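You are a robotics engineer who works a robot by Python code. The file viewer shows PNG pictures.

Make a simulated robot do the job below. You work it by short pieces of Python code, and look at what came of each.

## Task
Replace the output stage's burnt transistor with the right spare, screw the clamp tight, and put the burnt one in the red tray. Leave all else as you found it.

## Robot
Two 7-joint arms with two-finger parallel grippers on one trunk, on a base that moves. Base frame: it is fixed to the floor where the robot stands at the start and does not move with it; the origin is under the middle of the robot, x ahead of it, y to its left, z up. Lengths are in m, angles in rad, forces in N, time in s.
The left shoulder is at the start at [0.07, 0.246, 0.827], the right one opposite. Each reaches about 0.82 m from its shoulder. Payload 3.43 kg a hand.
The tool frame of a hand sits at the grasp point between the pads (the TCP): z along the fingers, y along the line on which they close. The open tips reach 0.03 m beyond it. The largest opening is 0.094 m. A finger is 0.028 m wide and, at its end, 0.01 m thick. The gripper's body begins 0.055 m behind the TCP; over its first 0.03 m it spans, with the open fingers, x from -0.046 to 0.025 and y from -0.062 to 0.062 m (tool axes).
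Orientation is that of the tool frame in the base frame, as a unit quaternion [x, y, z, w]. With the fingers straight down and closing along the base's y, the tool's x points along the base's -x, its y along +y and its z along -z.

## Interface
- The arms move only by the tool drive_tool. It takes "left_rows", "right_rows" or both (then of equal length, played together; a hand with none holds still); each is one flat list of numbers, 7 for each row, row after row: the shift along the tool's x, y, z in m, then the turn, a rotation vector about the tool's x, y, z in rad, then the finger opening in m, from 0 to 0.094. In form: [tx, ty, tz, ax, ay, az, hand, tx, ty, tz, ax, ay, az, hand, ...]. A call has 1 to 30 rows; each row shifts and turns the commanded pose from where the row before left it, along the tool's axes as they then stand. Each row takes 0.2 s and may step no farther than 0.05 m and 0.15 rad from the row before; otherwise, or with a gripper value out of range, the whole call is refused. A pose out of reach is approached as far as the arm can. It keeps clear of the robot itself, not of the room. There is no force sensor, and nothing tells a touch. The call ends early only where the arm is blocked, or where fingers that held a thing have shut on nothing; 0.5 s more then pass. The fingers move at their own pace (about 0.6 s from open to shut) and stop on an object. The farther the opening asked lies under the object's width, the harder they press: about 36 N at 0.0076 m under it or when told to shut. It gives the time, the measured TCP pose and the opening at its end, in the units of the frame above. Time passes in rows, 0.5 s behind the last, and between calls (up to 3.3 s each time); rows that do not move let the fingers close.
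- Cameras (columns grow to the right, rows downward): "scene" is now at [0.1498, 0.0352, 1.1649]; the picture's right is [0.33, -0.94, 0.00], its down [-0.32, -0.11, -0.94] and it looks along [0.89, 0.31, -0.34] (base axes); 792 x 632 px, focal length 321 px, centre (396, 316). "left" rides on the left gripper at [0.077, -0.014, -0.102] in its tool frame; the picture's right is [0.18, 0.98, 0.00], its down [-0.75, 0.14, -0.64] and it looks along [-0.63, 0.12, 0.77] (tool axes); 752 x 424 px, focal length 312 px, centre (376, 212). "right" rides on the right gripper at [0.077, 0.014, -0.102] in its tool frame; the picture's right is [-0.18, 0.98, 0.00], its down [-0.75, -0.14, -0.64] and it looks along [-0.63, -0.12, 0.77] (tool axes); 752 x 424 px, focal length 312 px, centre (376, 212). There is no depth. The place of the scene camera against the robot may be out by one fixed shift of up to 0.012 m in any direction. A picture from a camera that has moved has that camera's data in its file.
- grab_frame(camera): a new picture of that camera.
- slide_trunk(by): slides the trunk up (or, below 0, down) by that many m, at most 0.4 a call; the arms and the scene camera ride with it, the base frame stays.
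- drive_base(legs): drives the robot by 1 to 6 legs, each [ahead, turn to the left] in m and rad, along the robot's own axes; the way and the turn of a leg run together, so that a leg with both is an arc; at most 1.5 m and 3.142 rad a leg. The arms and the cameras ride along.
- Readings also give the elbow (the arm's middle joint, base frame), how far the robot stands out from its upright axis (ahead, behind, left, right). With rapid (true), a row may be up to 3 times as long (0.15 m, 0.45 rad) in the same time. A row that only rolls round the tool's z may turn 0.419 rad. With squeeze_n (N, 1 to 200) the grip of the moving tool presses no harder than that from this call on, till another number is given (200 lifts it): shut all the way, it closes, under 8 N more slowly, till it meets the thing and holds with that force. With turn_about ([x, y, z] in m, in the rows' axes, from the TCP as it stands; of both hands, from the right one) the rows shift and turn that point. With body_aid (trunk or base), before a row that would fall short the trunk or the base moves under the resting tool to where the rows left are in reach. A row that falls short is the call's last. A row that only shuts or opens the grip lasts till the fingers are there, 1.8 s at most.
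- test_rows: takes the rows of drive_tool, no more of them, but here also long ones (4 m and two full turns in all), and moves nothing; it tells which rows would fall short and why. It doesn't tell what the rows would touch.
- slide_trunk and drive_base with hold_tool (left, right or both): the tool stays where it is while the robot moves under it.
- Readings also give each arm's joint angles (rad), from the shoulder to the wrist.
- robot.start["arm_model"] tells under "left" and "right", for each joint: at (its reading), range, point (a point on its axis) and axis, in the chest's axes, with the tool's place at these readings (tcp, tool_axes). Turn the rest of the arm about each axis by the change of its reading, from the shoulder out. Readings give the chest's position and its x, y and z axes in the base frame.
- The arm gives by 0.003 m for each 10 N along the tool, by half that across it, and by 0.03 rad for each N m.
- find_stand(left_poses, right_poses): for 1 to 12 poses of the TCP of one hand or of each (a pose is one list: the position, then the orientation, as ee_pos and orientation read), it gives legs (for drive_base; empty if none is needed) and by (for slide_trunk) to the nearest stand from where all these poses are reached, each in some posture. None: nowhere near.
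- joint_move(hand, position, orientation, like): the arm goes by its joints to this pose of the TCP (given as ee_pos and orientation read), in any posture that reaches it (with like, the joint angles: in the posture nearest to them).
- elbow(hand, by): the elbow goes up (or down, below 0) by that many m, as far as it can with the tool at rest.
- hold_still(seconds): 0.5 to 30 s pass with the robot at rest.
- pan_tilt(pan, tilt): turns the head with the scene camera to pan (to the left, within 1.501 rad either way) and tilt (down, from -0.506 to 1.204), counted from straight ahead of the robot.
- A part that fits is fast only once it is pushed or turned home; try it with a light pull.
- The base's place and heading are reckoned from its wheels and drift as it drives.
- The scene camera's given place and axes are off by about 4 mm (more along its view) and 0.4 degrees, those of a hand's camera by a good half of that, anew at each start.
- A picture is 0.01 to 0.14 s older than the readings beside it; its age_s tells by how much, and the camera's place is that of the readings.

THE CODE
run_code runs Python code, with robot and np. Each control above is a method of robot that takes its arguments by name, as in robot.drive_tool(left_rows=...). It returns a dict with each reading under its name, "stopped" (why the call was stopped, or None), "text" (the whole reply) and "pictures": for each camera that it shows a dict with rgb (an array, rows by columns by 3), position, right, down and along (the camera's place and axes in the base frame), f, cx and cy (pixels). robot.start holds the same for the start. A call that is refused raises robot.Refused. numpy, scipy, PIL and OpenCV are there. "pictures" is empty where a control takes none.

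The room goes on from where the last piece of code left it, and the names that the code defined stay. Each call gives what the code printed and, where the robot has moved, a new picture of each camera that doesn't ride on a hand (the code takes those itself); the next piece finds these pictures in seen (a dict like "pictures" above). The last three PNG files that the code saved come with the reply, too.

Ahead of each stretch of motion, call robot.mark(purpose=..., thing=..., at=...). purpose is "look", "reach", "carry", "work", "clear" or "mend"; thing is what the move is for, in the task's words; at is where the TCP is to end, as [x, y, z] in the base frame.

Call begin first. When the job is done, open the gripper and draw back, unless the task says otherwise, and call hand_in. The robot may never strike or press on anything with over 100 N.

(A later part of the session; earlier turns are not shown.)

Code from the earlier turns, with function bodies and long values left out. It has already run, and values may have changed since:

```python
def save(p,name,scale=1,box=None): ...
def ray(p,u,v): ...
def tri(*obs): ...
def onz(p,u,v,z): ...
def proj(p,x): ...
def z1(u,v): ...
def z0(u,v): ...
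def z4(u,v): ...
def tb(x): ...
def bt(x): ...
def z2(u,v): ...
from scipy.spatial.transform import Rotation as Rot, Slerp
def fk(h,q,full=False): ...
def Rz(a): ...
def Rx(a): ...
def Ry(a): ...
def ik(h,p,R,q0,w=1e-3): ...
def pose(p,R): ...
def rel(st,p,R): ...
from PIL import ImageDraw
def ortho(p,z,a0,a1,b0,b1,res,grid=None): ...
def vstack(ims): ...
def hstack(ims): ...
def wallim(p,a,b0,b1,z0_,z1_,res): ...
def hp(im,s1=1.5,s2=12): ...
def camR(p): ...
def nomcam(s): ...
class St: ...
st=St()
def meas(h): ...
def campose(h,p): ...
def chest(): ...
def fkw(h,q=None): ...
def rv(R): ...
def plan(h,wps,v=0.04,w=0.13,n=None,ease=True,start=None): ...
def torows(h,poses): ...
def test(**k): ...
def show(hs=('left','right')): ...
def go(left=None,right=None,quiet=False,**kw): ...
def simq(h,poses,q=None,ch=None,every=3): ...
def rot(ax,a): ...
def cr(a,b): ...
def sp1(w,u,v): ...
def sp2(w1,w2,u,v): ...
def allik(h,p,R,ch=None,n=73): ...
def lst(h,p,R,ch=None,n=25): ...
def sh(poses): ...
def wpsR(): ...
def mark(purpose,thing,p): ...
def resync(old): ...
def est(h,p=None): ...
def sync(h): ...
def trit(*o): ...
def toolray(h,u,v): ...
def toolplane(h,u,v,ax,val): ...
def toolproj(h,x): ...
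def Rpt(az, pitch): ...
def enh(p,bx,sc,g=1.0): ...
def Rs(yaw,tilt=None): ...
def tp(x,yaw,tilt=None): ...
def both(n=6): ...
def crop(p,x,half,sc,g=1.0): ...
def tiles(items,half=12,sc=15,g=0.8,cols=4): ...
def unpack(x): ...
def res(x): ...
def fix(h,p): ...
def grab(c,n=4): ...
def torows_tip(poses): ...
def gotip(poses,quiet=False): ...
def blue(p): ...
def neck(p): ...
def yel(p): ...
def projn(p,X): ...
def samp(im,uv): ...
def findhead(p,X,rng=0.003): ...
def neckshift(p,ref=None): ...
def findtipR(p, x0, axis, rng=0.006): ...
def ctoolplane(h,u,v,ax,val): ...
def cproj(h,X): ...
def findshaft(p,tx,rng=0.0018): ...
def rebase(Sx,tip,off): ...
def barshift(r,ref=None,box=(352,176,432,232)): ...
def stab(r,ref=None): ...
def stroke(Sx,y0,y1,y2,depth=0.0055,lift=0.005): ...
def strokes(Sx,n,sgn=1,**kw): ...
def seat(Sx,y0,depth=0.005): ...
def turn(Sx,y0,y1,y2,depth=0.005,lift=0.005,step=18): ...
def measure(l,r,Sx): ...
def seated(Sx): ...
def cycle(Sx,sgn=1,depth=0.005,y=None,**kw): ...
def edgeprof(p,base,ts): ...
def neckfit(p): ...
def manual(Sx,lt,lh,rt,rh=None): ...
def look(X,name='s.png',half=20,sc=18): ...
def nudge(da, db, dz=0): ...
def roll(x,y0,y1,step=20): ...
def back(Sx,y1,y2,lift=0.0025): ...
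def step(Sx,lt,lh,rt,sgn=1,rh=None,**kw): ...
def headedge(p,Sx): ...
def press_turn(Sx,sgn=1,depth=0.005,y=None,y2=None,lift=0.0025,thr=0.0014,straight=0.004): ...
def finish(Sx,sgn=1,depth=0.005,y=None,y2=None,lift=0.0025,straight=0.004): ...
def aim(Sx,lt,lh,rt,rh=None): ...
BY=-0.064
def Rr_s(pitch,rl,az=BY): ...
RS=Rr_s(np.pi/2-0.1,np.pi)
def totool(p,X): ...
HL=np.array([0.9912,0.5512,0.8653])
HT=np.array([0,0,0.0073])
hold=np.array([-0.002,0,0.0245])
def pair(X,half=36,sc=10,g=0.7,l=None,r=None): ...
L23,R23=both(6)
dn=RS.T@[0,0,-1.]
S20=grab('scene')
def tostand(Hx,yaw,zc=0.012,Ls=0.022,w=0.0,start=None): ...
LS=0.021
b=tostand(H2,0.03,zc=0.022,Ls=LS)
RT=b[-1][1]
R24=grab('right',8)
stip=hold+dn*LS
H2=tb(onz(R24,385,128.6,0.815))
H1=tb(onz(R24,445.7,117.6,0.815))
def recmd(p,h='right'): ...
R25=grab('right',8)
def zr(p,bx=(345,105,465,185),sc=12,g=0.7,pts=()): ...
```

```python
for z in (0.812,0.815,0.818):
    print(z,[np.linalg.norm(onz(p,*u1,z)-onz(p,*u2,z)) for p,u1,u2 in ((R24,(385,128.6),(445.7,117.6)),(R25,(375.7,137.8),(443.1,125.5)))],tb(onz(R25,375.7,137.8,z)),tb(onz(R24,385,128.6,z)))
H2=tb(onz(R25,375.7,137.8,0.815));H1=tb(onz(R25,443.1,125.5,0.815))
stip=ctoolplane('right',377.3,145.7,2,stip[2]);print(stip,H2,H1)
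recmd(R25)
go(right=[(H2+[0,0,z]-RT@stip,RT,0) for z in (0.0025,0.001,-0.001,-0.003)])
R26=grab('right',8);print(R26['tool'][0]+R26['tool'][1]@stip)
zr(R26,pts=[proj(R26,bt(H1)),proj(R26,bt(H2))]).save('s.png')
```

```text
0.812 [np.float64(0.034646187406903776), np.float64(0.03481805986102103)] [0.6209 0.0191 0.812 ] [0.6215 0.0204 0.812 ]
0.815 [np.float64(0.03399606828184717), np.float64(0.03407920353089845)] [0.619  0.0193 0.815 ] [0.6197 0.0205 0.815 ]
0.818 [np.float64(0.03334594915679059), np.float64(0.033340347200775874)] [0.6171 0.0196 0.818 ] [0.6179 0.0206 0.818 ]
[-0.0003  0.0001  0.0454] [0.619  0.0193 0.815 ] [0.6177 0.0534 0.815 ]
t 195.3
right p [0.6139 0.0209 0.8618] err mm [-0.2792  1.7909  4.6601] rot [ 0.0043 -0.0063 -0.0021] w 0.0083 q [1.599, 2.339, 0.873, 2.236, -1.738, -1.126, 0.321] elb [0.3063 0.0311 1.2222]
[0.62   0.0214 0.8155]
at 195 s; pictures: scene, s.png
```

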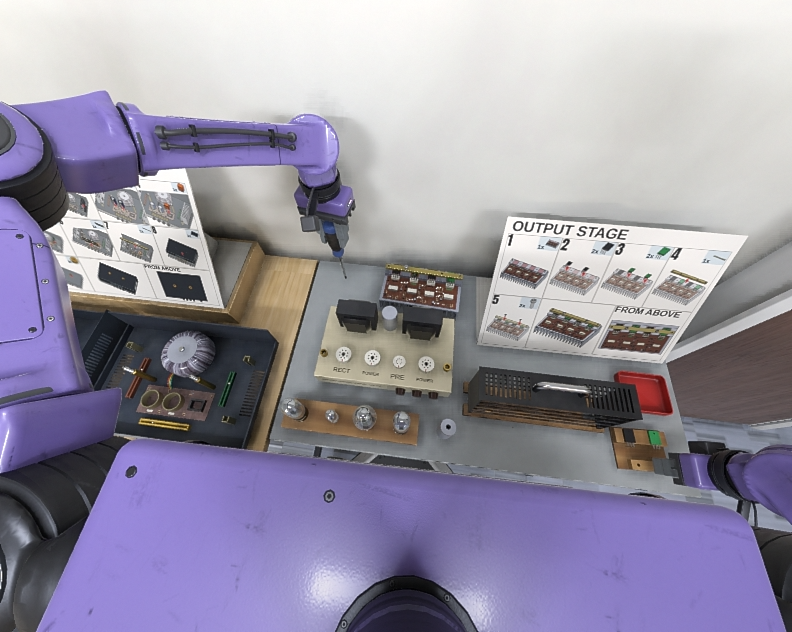

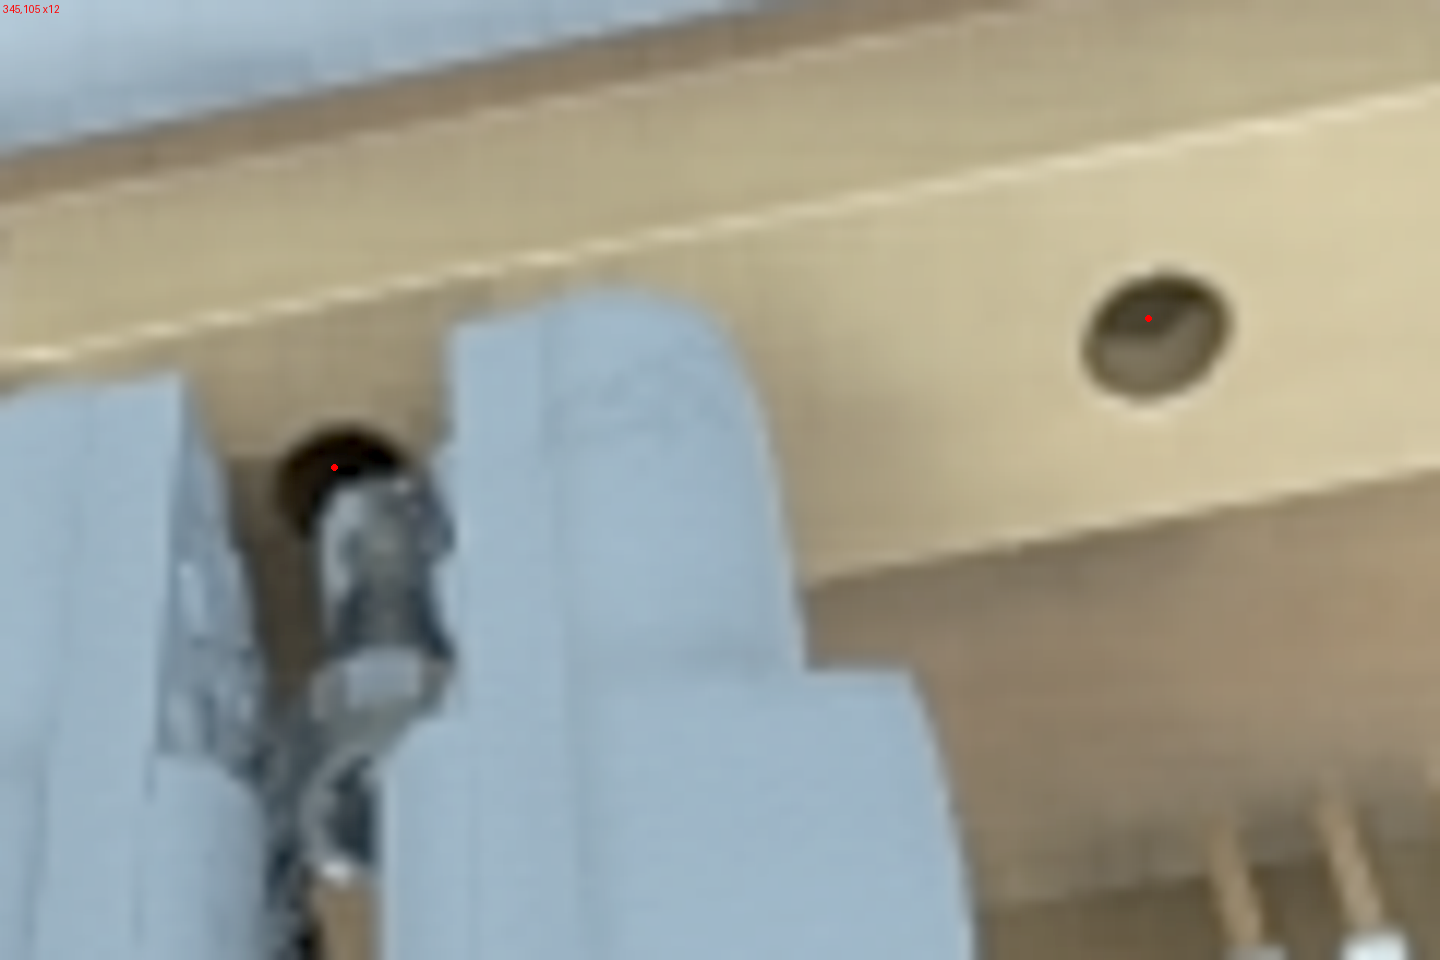

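```python
def rel_move(ds,h='right',w=None,**kw):
    p,R=st.cmd[h];return go(**{h:[(p+np.array(d)/1000,R,st.w[h] if w is None else w) for d in ds]},**kw)
d=tb(onz(R26,345+345/12,105+485/12,0.8165))-tb(onz(R26,345+385/12,105+520/12,0.8165));print(d)
mark('mend','right clamp screw',st.cmd['right'][0])
rel_move([(0,0,4),(d[0]*1000,d[1]*1000,4.5)])
R27=grab('right',8);print(R27['tool'][0]+R27['tool'][1]@stip)
zr(R27,pts=[proj(R27,bt(H1)),proj(R27,bt(H2))]).save('s.png')
```

```text
[-0.002  -0.0014  0.    ]
t 196.1
right p [0.6113 0.0183 0.8608] err mm [-0.8463  0.6157 -0.8399] rot [ 0.0058 -0.004  -0.0001] w 0.0082 q [1.592, 2.347, 0.878, 2.236, -1.733, -1.124, 0.309] elb [0.308  0.0331 1.224 ]
[0.6172 0.0195 0.8163]
at 196 s; pictures: scene, s.png
```

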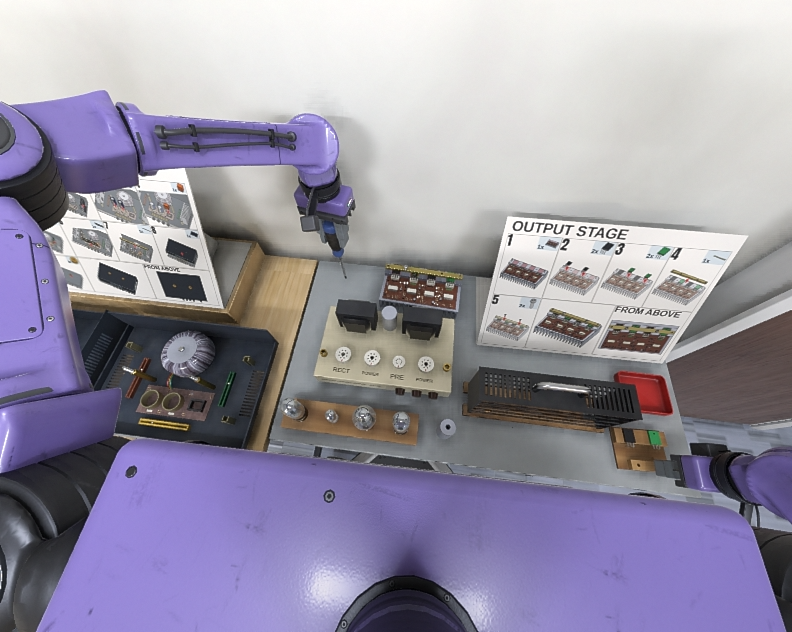

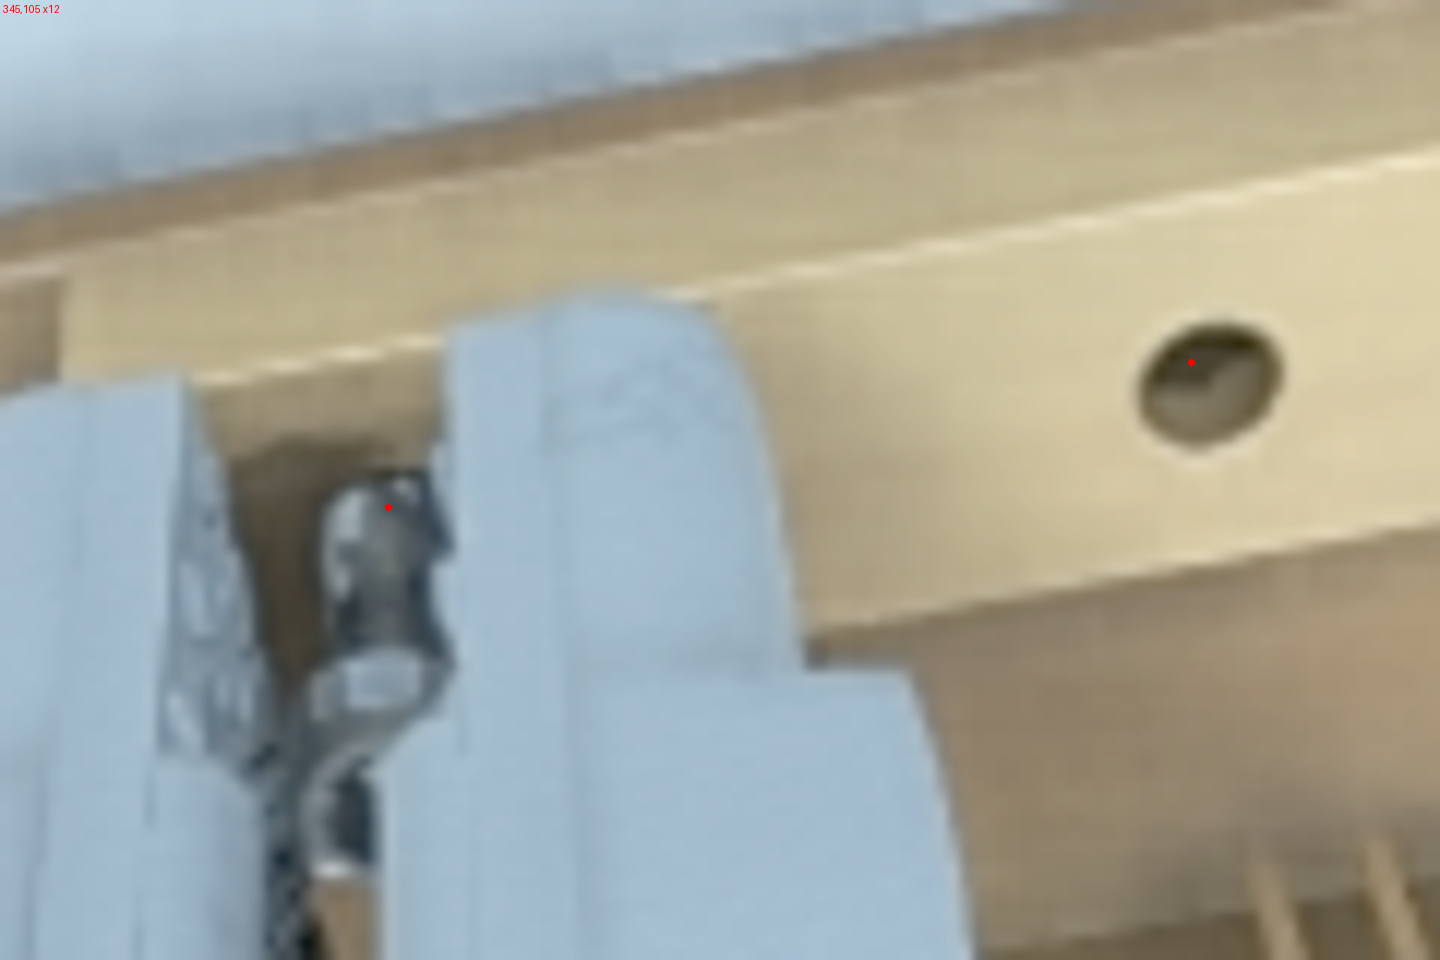

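```python
mark('carry','right clamp screw',st.cmd['right'][0]-[0,0,.005])
rel_move([(0.3,0.5,-1),(0.3,0.4,-2.5),(0.3,0.4,-4)])
R28=grab('right',8);print(R28['tool'][0]+R28['tool'][1]@stip)
zr(R28,pts=[proj(R28,bt(H1)),proj(R28,bt(H2))]).save('s.png')
```

```text
t 196.9
right p [0.6123 0.0181 0.8584] err mm [-0.1403 -0.0033  0.7601] rot [ 0.0059 -0.004  -0.002 ] w 0.0082 q [1.595, 2.339, 0.869, 2.229, -1.738, -1.119, 0.312] elb [0.3063 0.031  1.2219]
[0.6185 0.0199 0.8143]
at 197 s; pictures: scene, s.png
```

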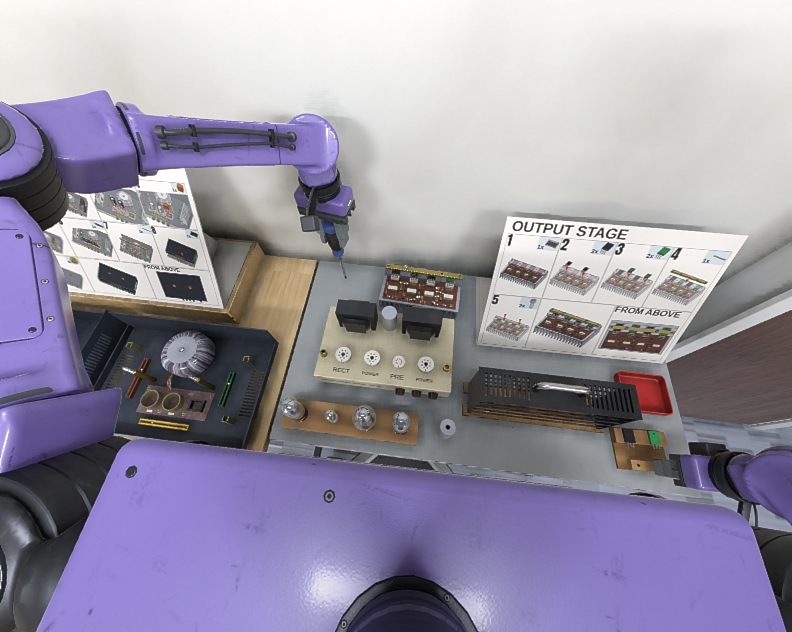

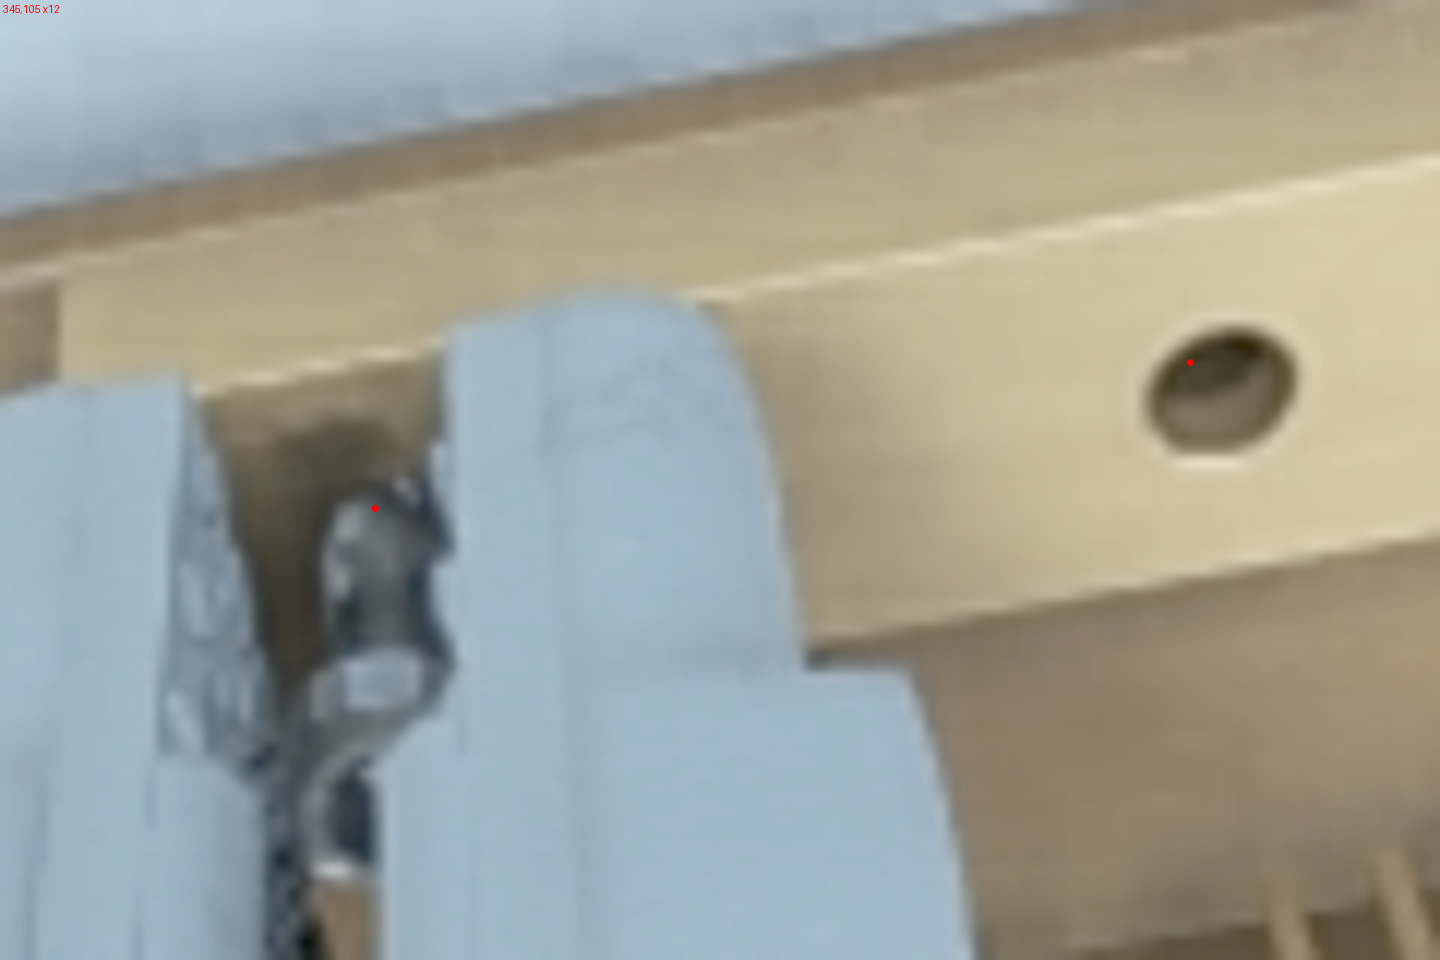

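```python
rel_move([(0,0.2,-2),(0,0.2,-4)])
R29=grab('right',8);print(R29['tool'][0]+R29['tool'][1]@stip)
zr(R29,pts=[proj(R29,bt(H1)),proj(R29,bt(H2))]).save('s.png')
```

```text
t 197.6
right p [0.6126 0.0179 0.855 ] err mm [ 0.1378 -0.4328  1.3601] rot [ 0.0058 -0.004  -0.0001] w 0.0082 q [1.6, 2.334, 0.853, 2.22, -1.751, -1.107, 0.311] elb [0.3072 0.0286 1.2221]
[0.6172 0.0194 0.8079]
at 198 s; pictures: scene, s.png
```

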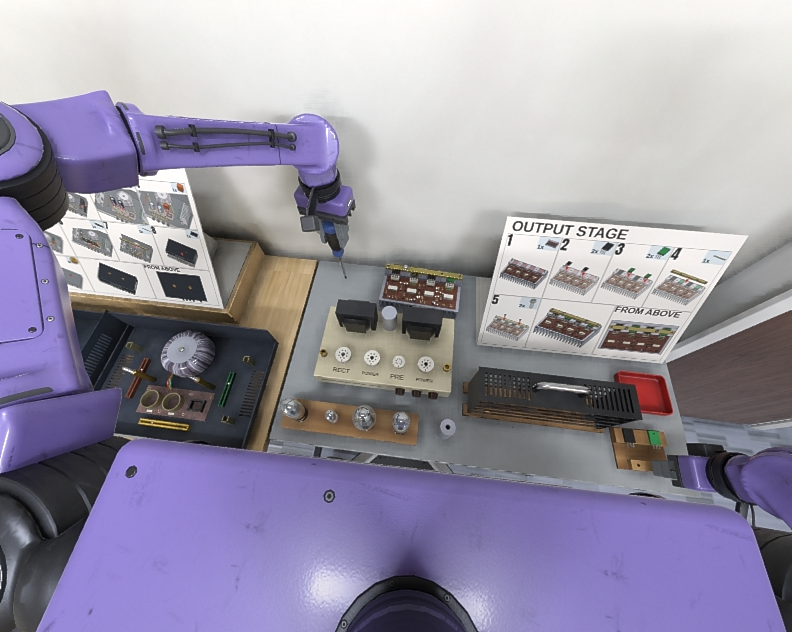

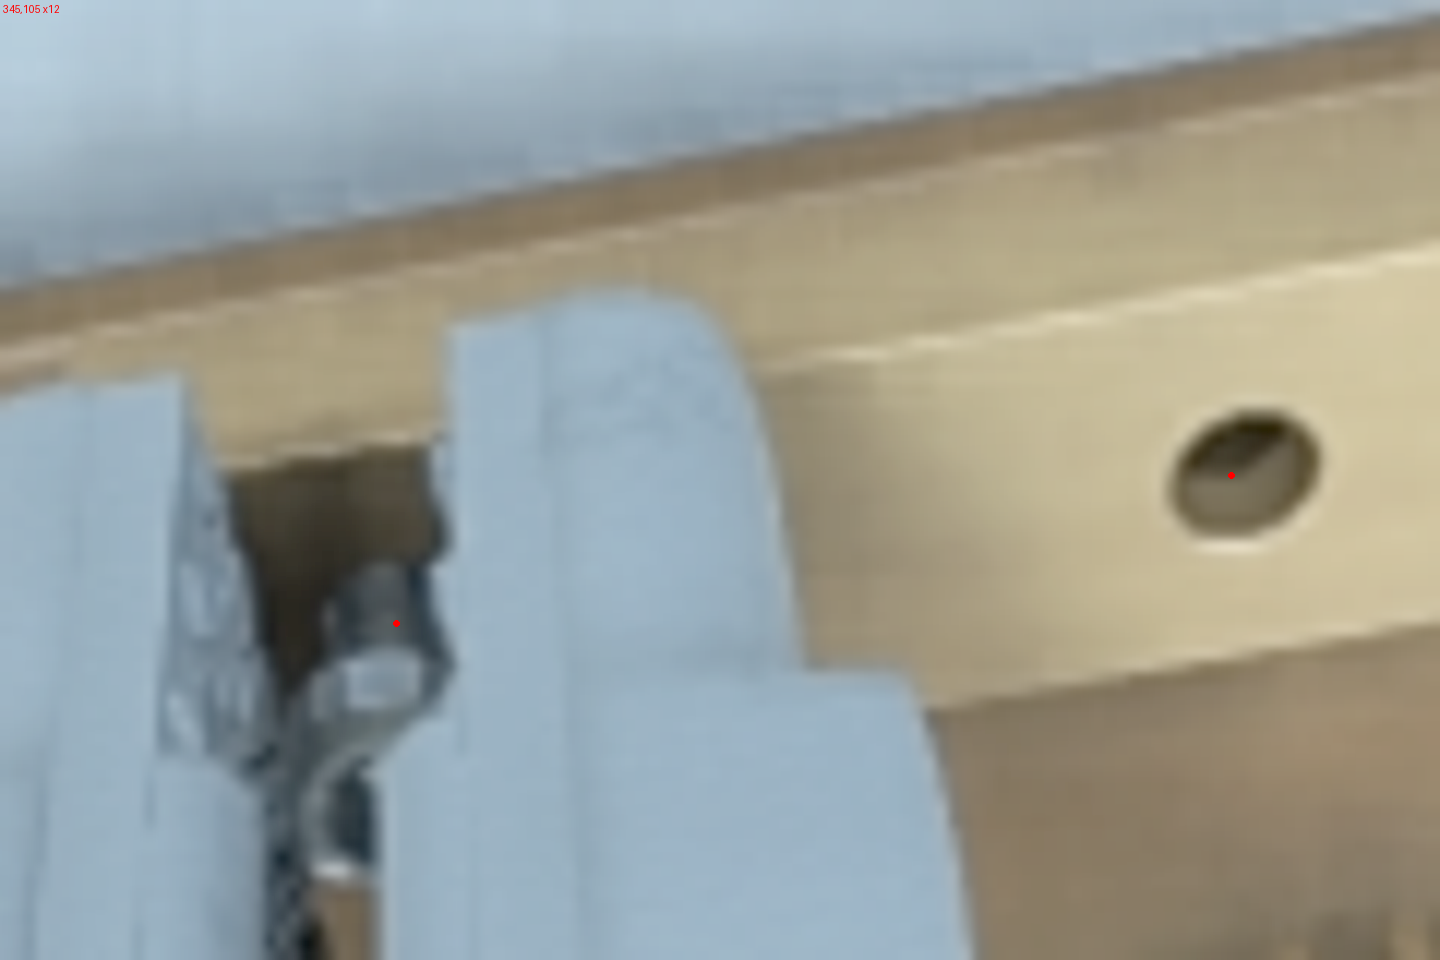

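```python
import inspect
print(st.cmd, st.w)
p=grab('right',3)
save(enh(p['rgb']),'a.png') if False else None
print(p.keys())
```

```text
{'left': (array([0.9636, 0.7009, 1.0027]), array([[-0.9848,  0.1736,  0.    ],
       [ 0.1736,  0.9848, -0.    ],
       [-0.    ,  0.    , -1.    ]])), 'right': (array([0.6125, 0.0183, 0.8536]), array([[-0.9946, -0.03  ,  0.0998],
       [-0.0298,  0.9996,  0.003 ],
       [-0.0998, -0.    , -0.995 ]]))} {'left': 0.0, 'right': 0}
dict_keys(['position', 'right', 'down', 'along', 'f', 'cx', 'cy', 'age_s', 'rgb', 'ee', 'cmd', 'tool'])
at 198 s; pictures: none, as the robot has not moved
```

```python
Pin=p
zr(p,(317,100,437,200),8).save('a.png')
save(p,'b.png',1.5)
s=grab('scene',2);save(s,'c.png',1.5)
print(meas('right'),p['tool'])
```

```text
(array([0.6126, 0.0179, 0.855 ]), array([[-0.9941, -0.0299,  0.1038],
       [-0.0292,  0.9995,  0.0088],
       [-0.104 ,  0.0057, -0.9946]])) (array([0.6123, 0.0189, 0.853 ]), array([[-0.9943, -0.0301,  0.1021],
       [-0.0292,  0.9995,  0.0102],
       [-0.1023,  0.0072, -0.9947]]))
at 198 s; pictures: a.png, b.png, c.png
```

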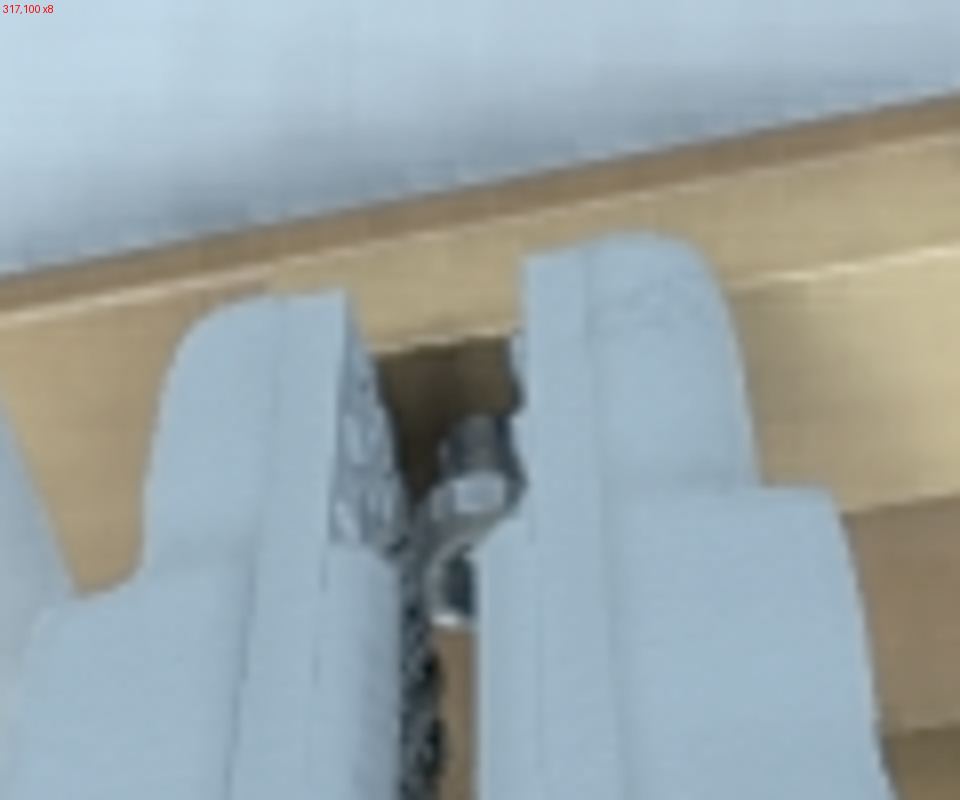

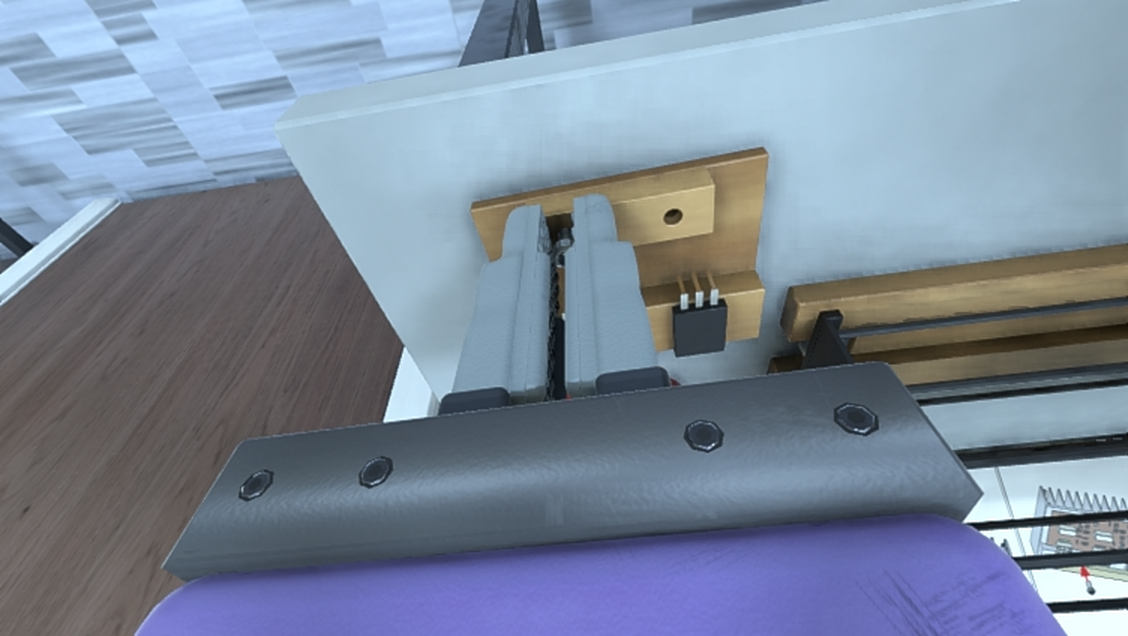

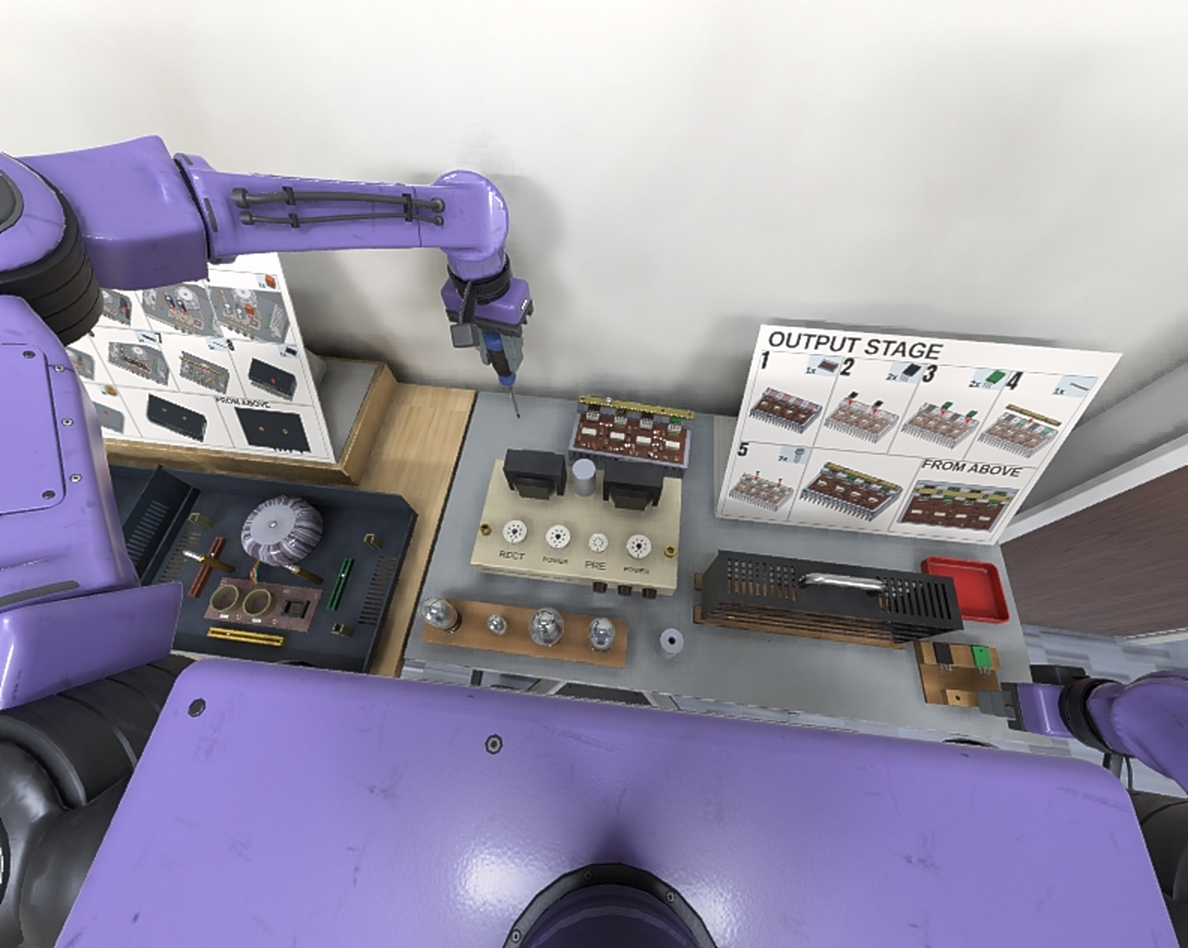

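```python
mark('carry','right clamp screw',st.cmd['right'][0]+[0,0,-0.002])
rel_move([(0,0,-2)])
P1=grab('right',3)
mark('clear','right clamp screw',st.cmd['right'][0])
rel_move([(0,0,0)],w=0.02)
P2=grab('right',4)
hstack([zr(x,(337,110,417,190),7) for x in (Pin,P1,P2)]).save('a.png')
st.scr2=(st.cmd['right'],meas('right'),P2)
```

```text
t 198.1
right p [0.6117 0.0184 0.8529] err mm [-0.7633  0.1311  1.2601] rot [ 0.0059 -0.004  -0.002 ] w 0.0082 q [1.604, 2.33, 0.846, 2.215, -1.756, -1.101, 0.311] elb [0.3106 0.0309 1.2231]
t 198.6
right p [0.612  0.0183 0.8527] err mm [-0.5141 -0.0026  1.0601] rot [ 0.0059 -0.004  -0.002 ] w 0.0204 q [1.604, 2.328, 0.846, 2.213, -1.756, -1.1, 0.311] elb [0.3106 0.0309 1.2231]
at 199 s; pictures: scene, a.png
```

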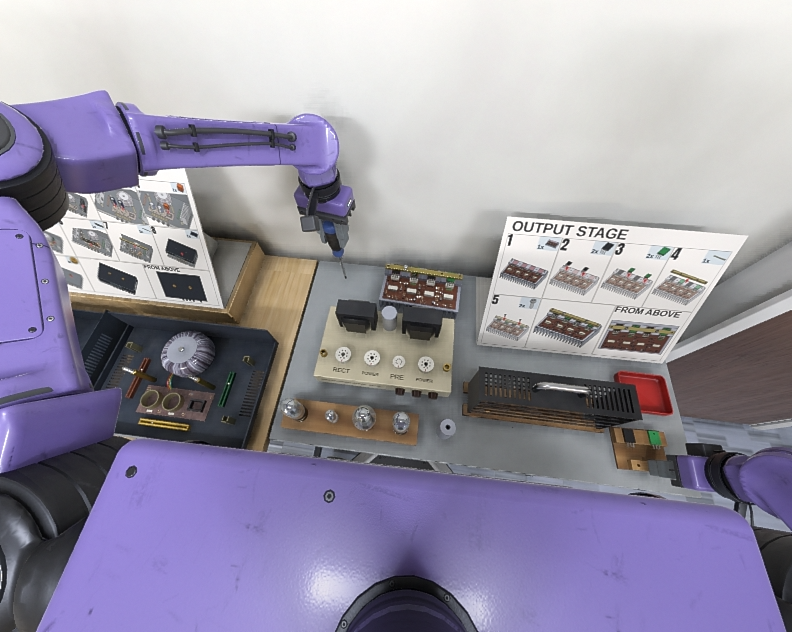

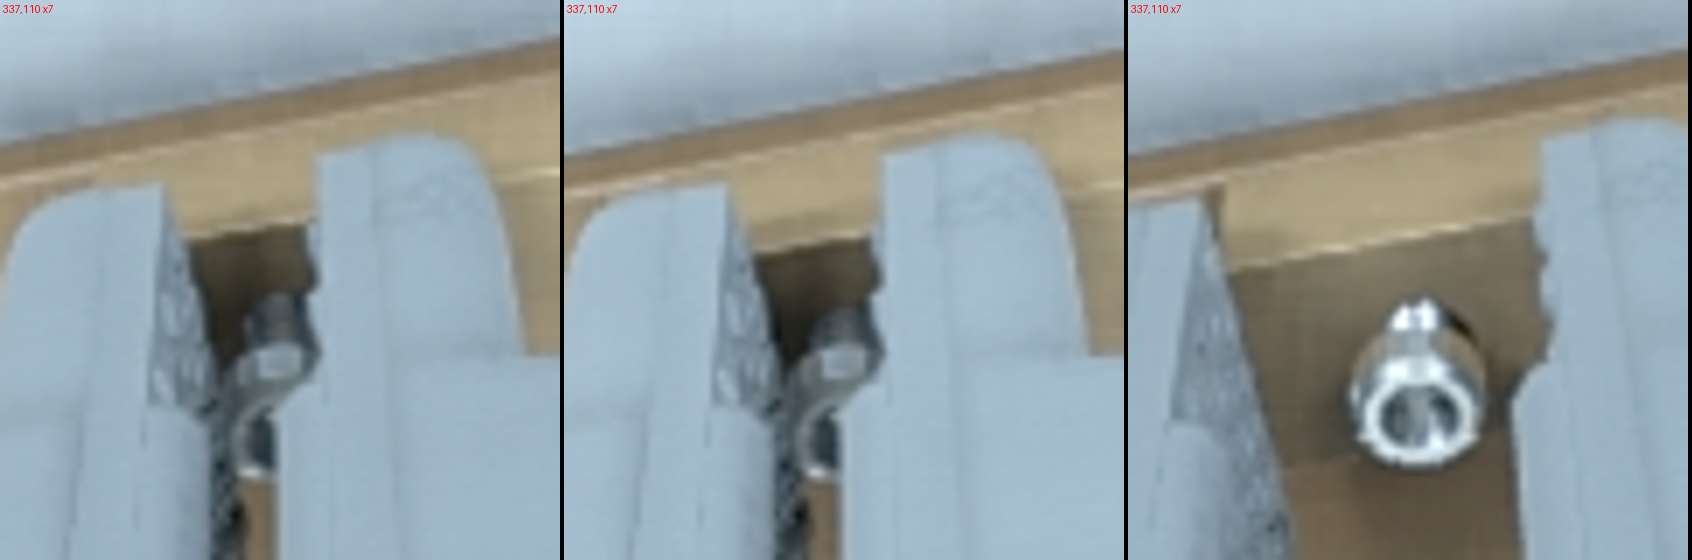

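```python
def fromstand(pg,R1=None,w=0.02,up=0.03,w0=None,start=None,hov=0.05):
    p0,R=start or st.cmd['right'];R1=RS if R1 is None else R1;w0=w if w0 is None else w0
    Rm=Slerp([0,1],Rot.from_matrix([R,R1]))(0.5).as_matrix()
    return plan('right',[(p0+[0,0,up],R,w0),([p0[0]+0.025,p0[1],0.945],R,w0),([0.73,0.075,1.02],R,w),([0.83,0.27,1.045],Rm,w),([0.915,0.44,1.025],R1,w),(pg+[-0.003,-0.002,hov],R1,w),(pg,R1,w)],v=0.035,start=start)
pg=HL+HT-RS@hold
pl=fromstand(pg+[0,0,0.003])
print(len(pl),pg)
test(right=pl)
```

```text
26 [0.9868 0.5515 0.8968]
every row is in reach
at 199 s; pictures: scene
```

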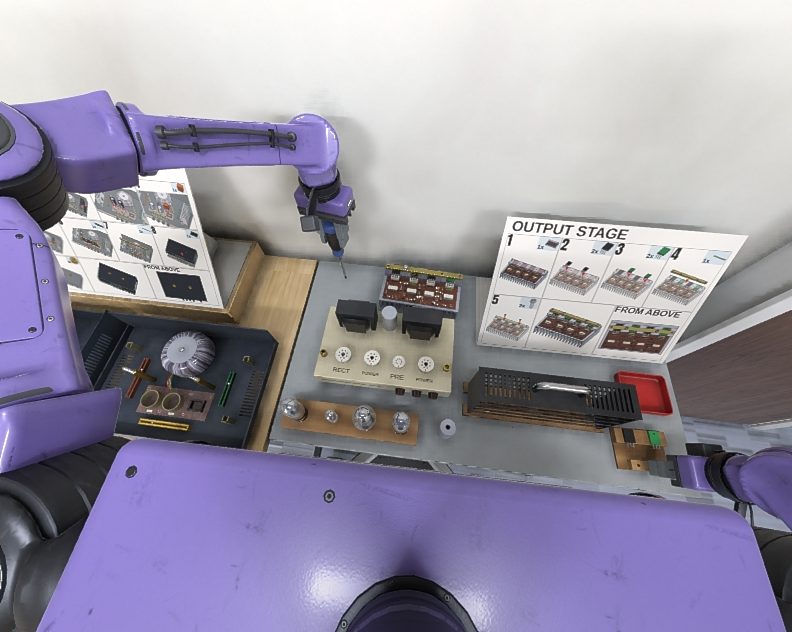

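```python
mark('reach','left clamp screw',pg)
go(right=pl)
both(4)
hstack([zr(st.R,(337,120,417,200),9,pts=[cproj('right',hold+[0,0,0.003])]),pair(HL+HT).crop((724,0,1444,720))]).save('a.png')
print(st.R['tool'])
```

```text
t 204.4
right p [0.9872 0.5528 0.9032] err mm [0.3881 1.3328 3.4221] rot [-0.0002  0.0023 -0.0058] w 0.0204 q [1.3, -0.012, 1.506, 0.932, -1.382, -1.566, 1.539] elb [0.7641 0.2969 1.1652]
(array([0.9882, 0.5524, 0.9034]), array([[-0.9928,  0.0674,  0.0993],
       [ 0.0673,  0.9977, -0.0044],
       [-0.0993,  0.0023, -0.9951]]))
at 204 s; pictures: scene, a.png
```

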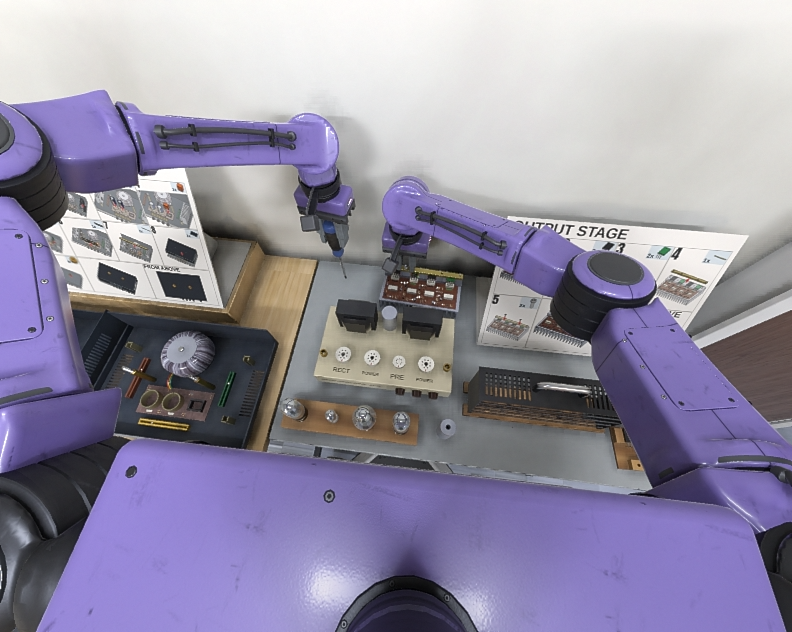

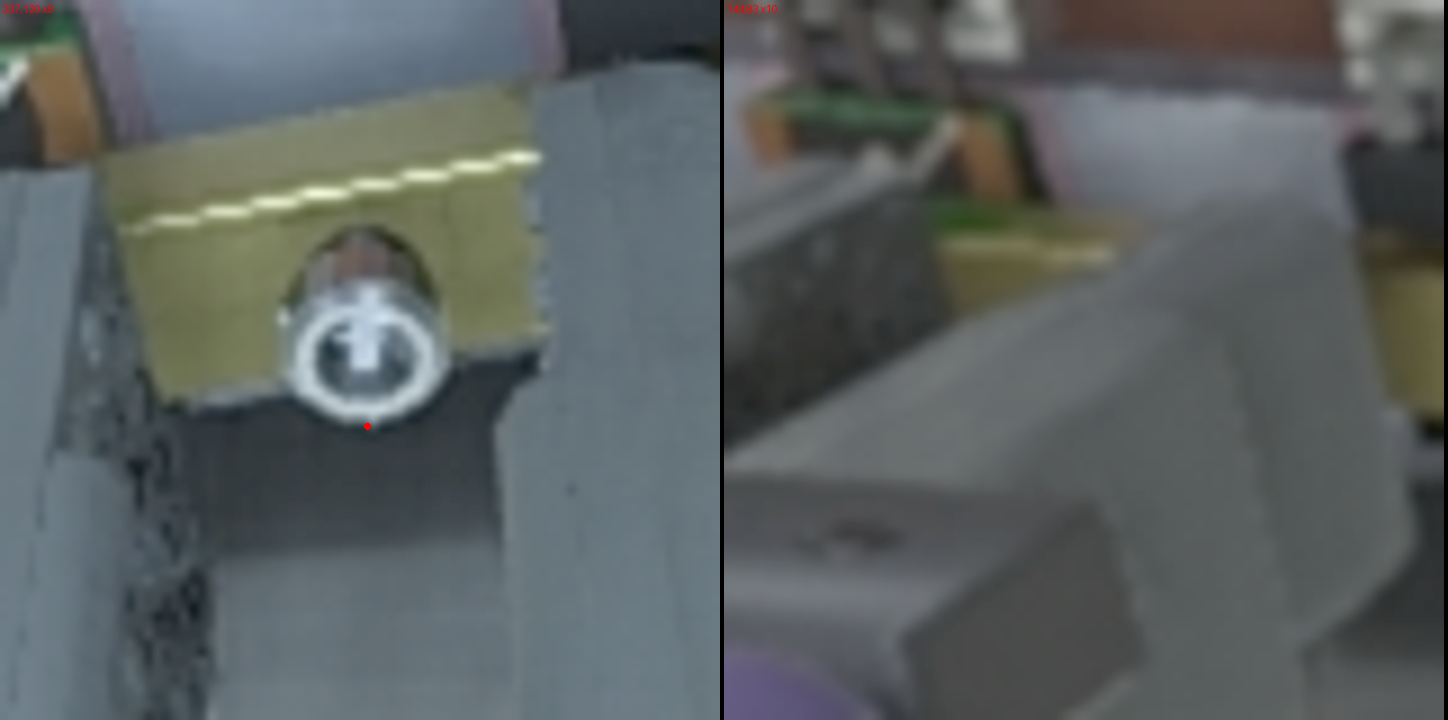

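```python
X=tb(onz(st.R,377.6,159.8,0.8726));xt=totool(st.R,X);print(X,xt)
st.cmd['right']=est('right')
d=st.cmd['right'][1]@(xt-hold);print(d)
p,R=st.cmd['right']
go(right=[(p+d*[1,1,0.6],RS,0.02),(p+d,RS,0.02)])
P1=grab('right',3)
zr(P1,(337,120,417,200),9,pts=[cproj('right',hold)]).save('a.png')
```

```text
[0.9913 0.5526 0.8726] [-0.      0.0003  0.031 ]
[-0.0013  0.0004 -0.0066]
t 205.1
right p [0.9879 0.5506 0.8951] err mm [ 1.5784 -2.3616 -1.5711] rot [-0.0003 -0.0017  0.0044] w 0.0204 q [1.292, -0.014, 1.496, 0.923, -1.391, -1.548, 1.522] elb [0.764  0.2967 1.1659]
at 205 s; pictures: scene, a.png
```

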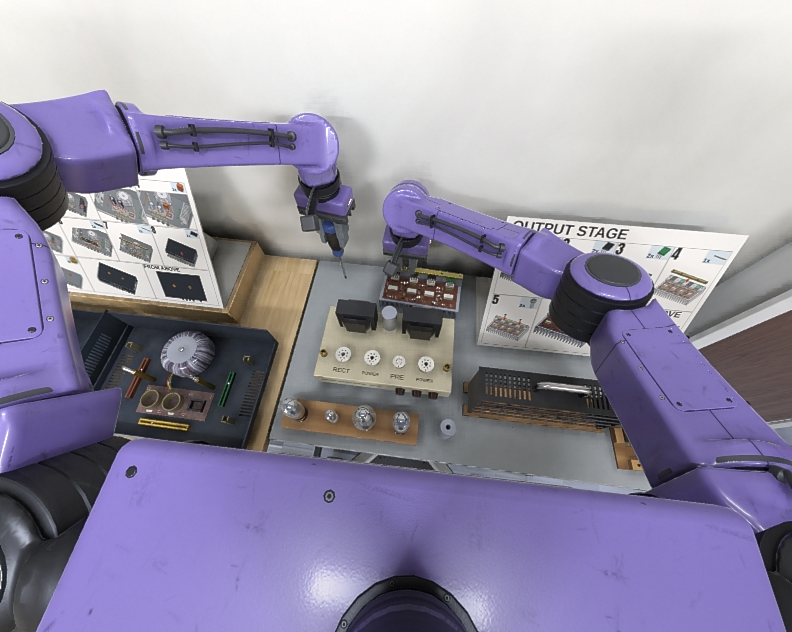

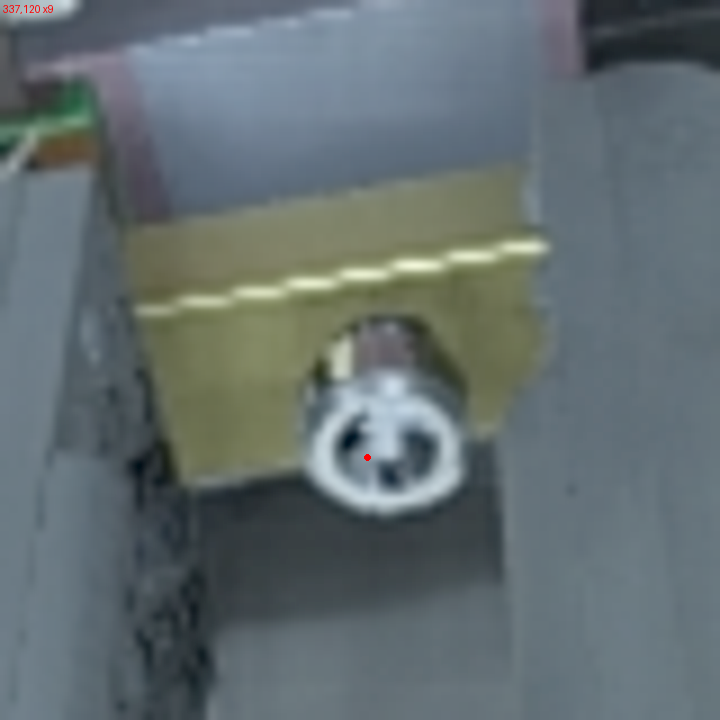

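```python
p,R=st.cmd['right'];p=p+[-0.0002,0.0010,0.0002]
go(right=[(p,R,0.016),(p,R,0.0)],squeeze_n=15)
P1=grab('right',3);st.gL=(meas('right'),P1)
mark('carry','left clamp screw',H1+[0,0,0.038])
rel_move([(0,0,4),(0,0,10),(0,0,18),(0,0,26)])
both(4)
hstack([zr(P1,(337,120,417,200),7),zr(st.R,(337,110,417,190),7,pts=[(377.3,145.7)]),pair(HL+HT,sc=8).crop((580,0,1156,560))]).save('a.png')
```

```text
t 206.1
right p [0.9875 0.5517 0.8962] err mm [ 1.3652 -2.3373 -0.6711] rot [ 0.0004 -0.0076  0.0044] w 0.008 q [1.295, -0.012, 1.491, 0.932, -1.398, -1.539, 1.529] elb [0.765  0.2966 1.1643]
t 207.4
right p [0.9861 0.5532 0.9206] err mm [-0.0448 -0.7779 -2.2711] rot [ 0.0004 -0.0076  0.0044] w 0.0079 q [1.318, 0.012, 1.529, 0.99, -1.379, -1.606, 1.573] elb [0.7678 0.2876 1.1733]
at 207 s; pictures: scene, a.png
```

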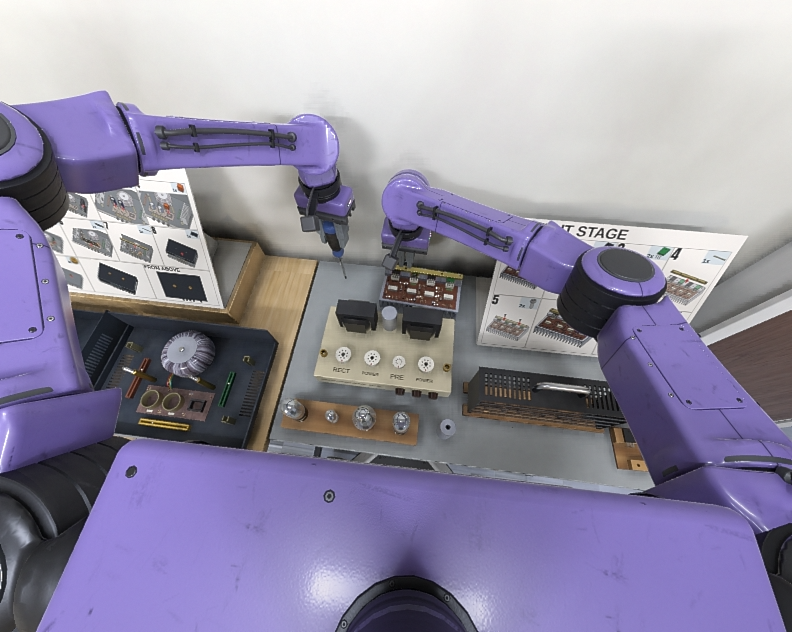

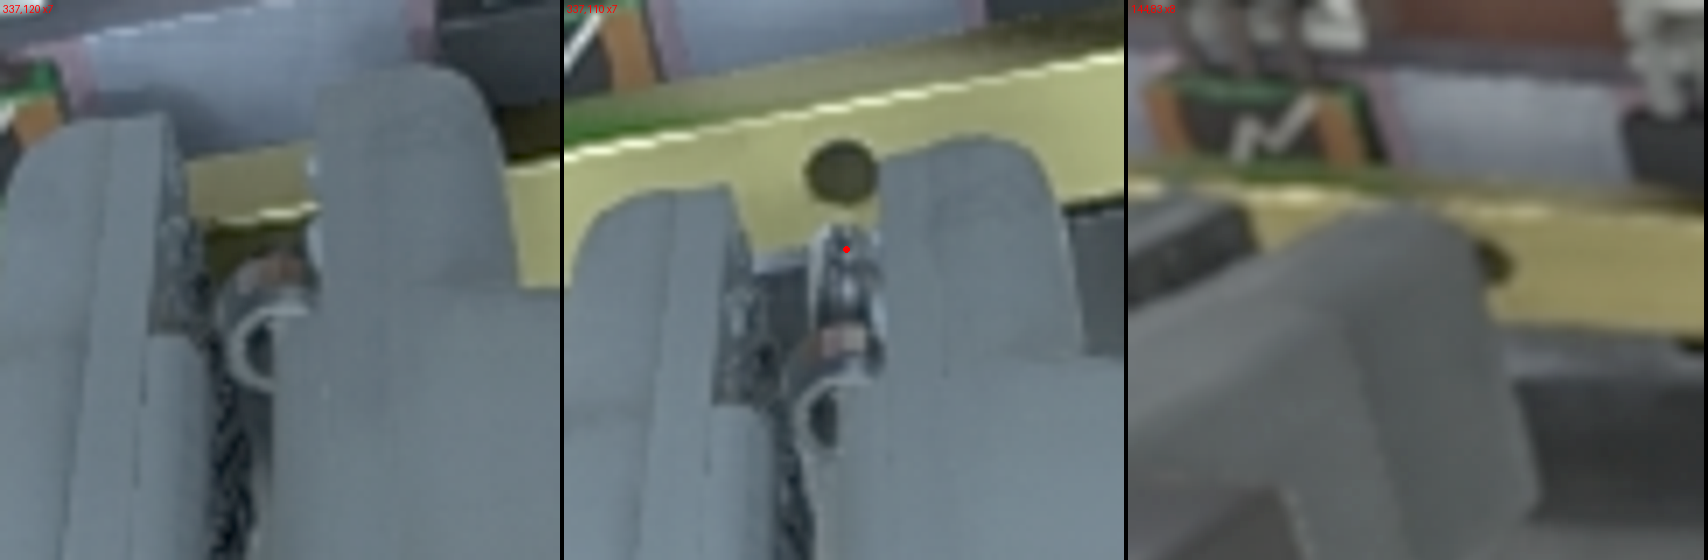

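```python
st.outL=(meas('right'),st.R,st.L)
st.cmd['right']=(est('right')[0],RS)
pe=H1+[0,0,0.008+LS]-RT@hold
Rm=Rz(0.5*(0.03-BY))@RS
p0=st.cmd['right'][0]
pl=plan('right',[(p0+[-0.012,-0.012,0.045],RS,0),([0.91,0.44,1.025],RS,0),([0.83,0.27,1.045],Rm,0),([0.73,0.075,1.025],RT,0),([pe[0]+0.02,pe[1]-0.006,0.94],RT,0),(pe,RT,0)],v=0.035)
test(right=pl);print(pe,H1,H2)
for x in pl[-12:]: print(x[0])
```

```text
every row is in reach
[0.6133 0.0533 0.8682] [0.6177 0.0534 0.815 ] [0.619  0.0193 0.815 ]
[0.8035 0.207  1.0432]
[0.7891 0.17   1.0408]
[0.7741 0.135  1.0374]
[0.758  0.105  1.0332]
[0.7404 0.0828 1.0281]
[0.7197 0.0699 1.0208]
[0.6917 0.0597 1.0032]
[0.6622 0.0517 0.9778]
[0.6386 0.0476 0.9495]
[0.6252 0.0477 0.9206]
[0.6159 0.0505 0.8865]
[0.6133 0.0533 0.8682]
at 207 s; pictures: scene
```

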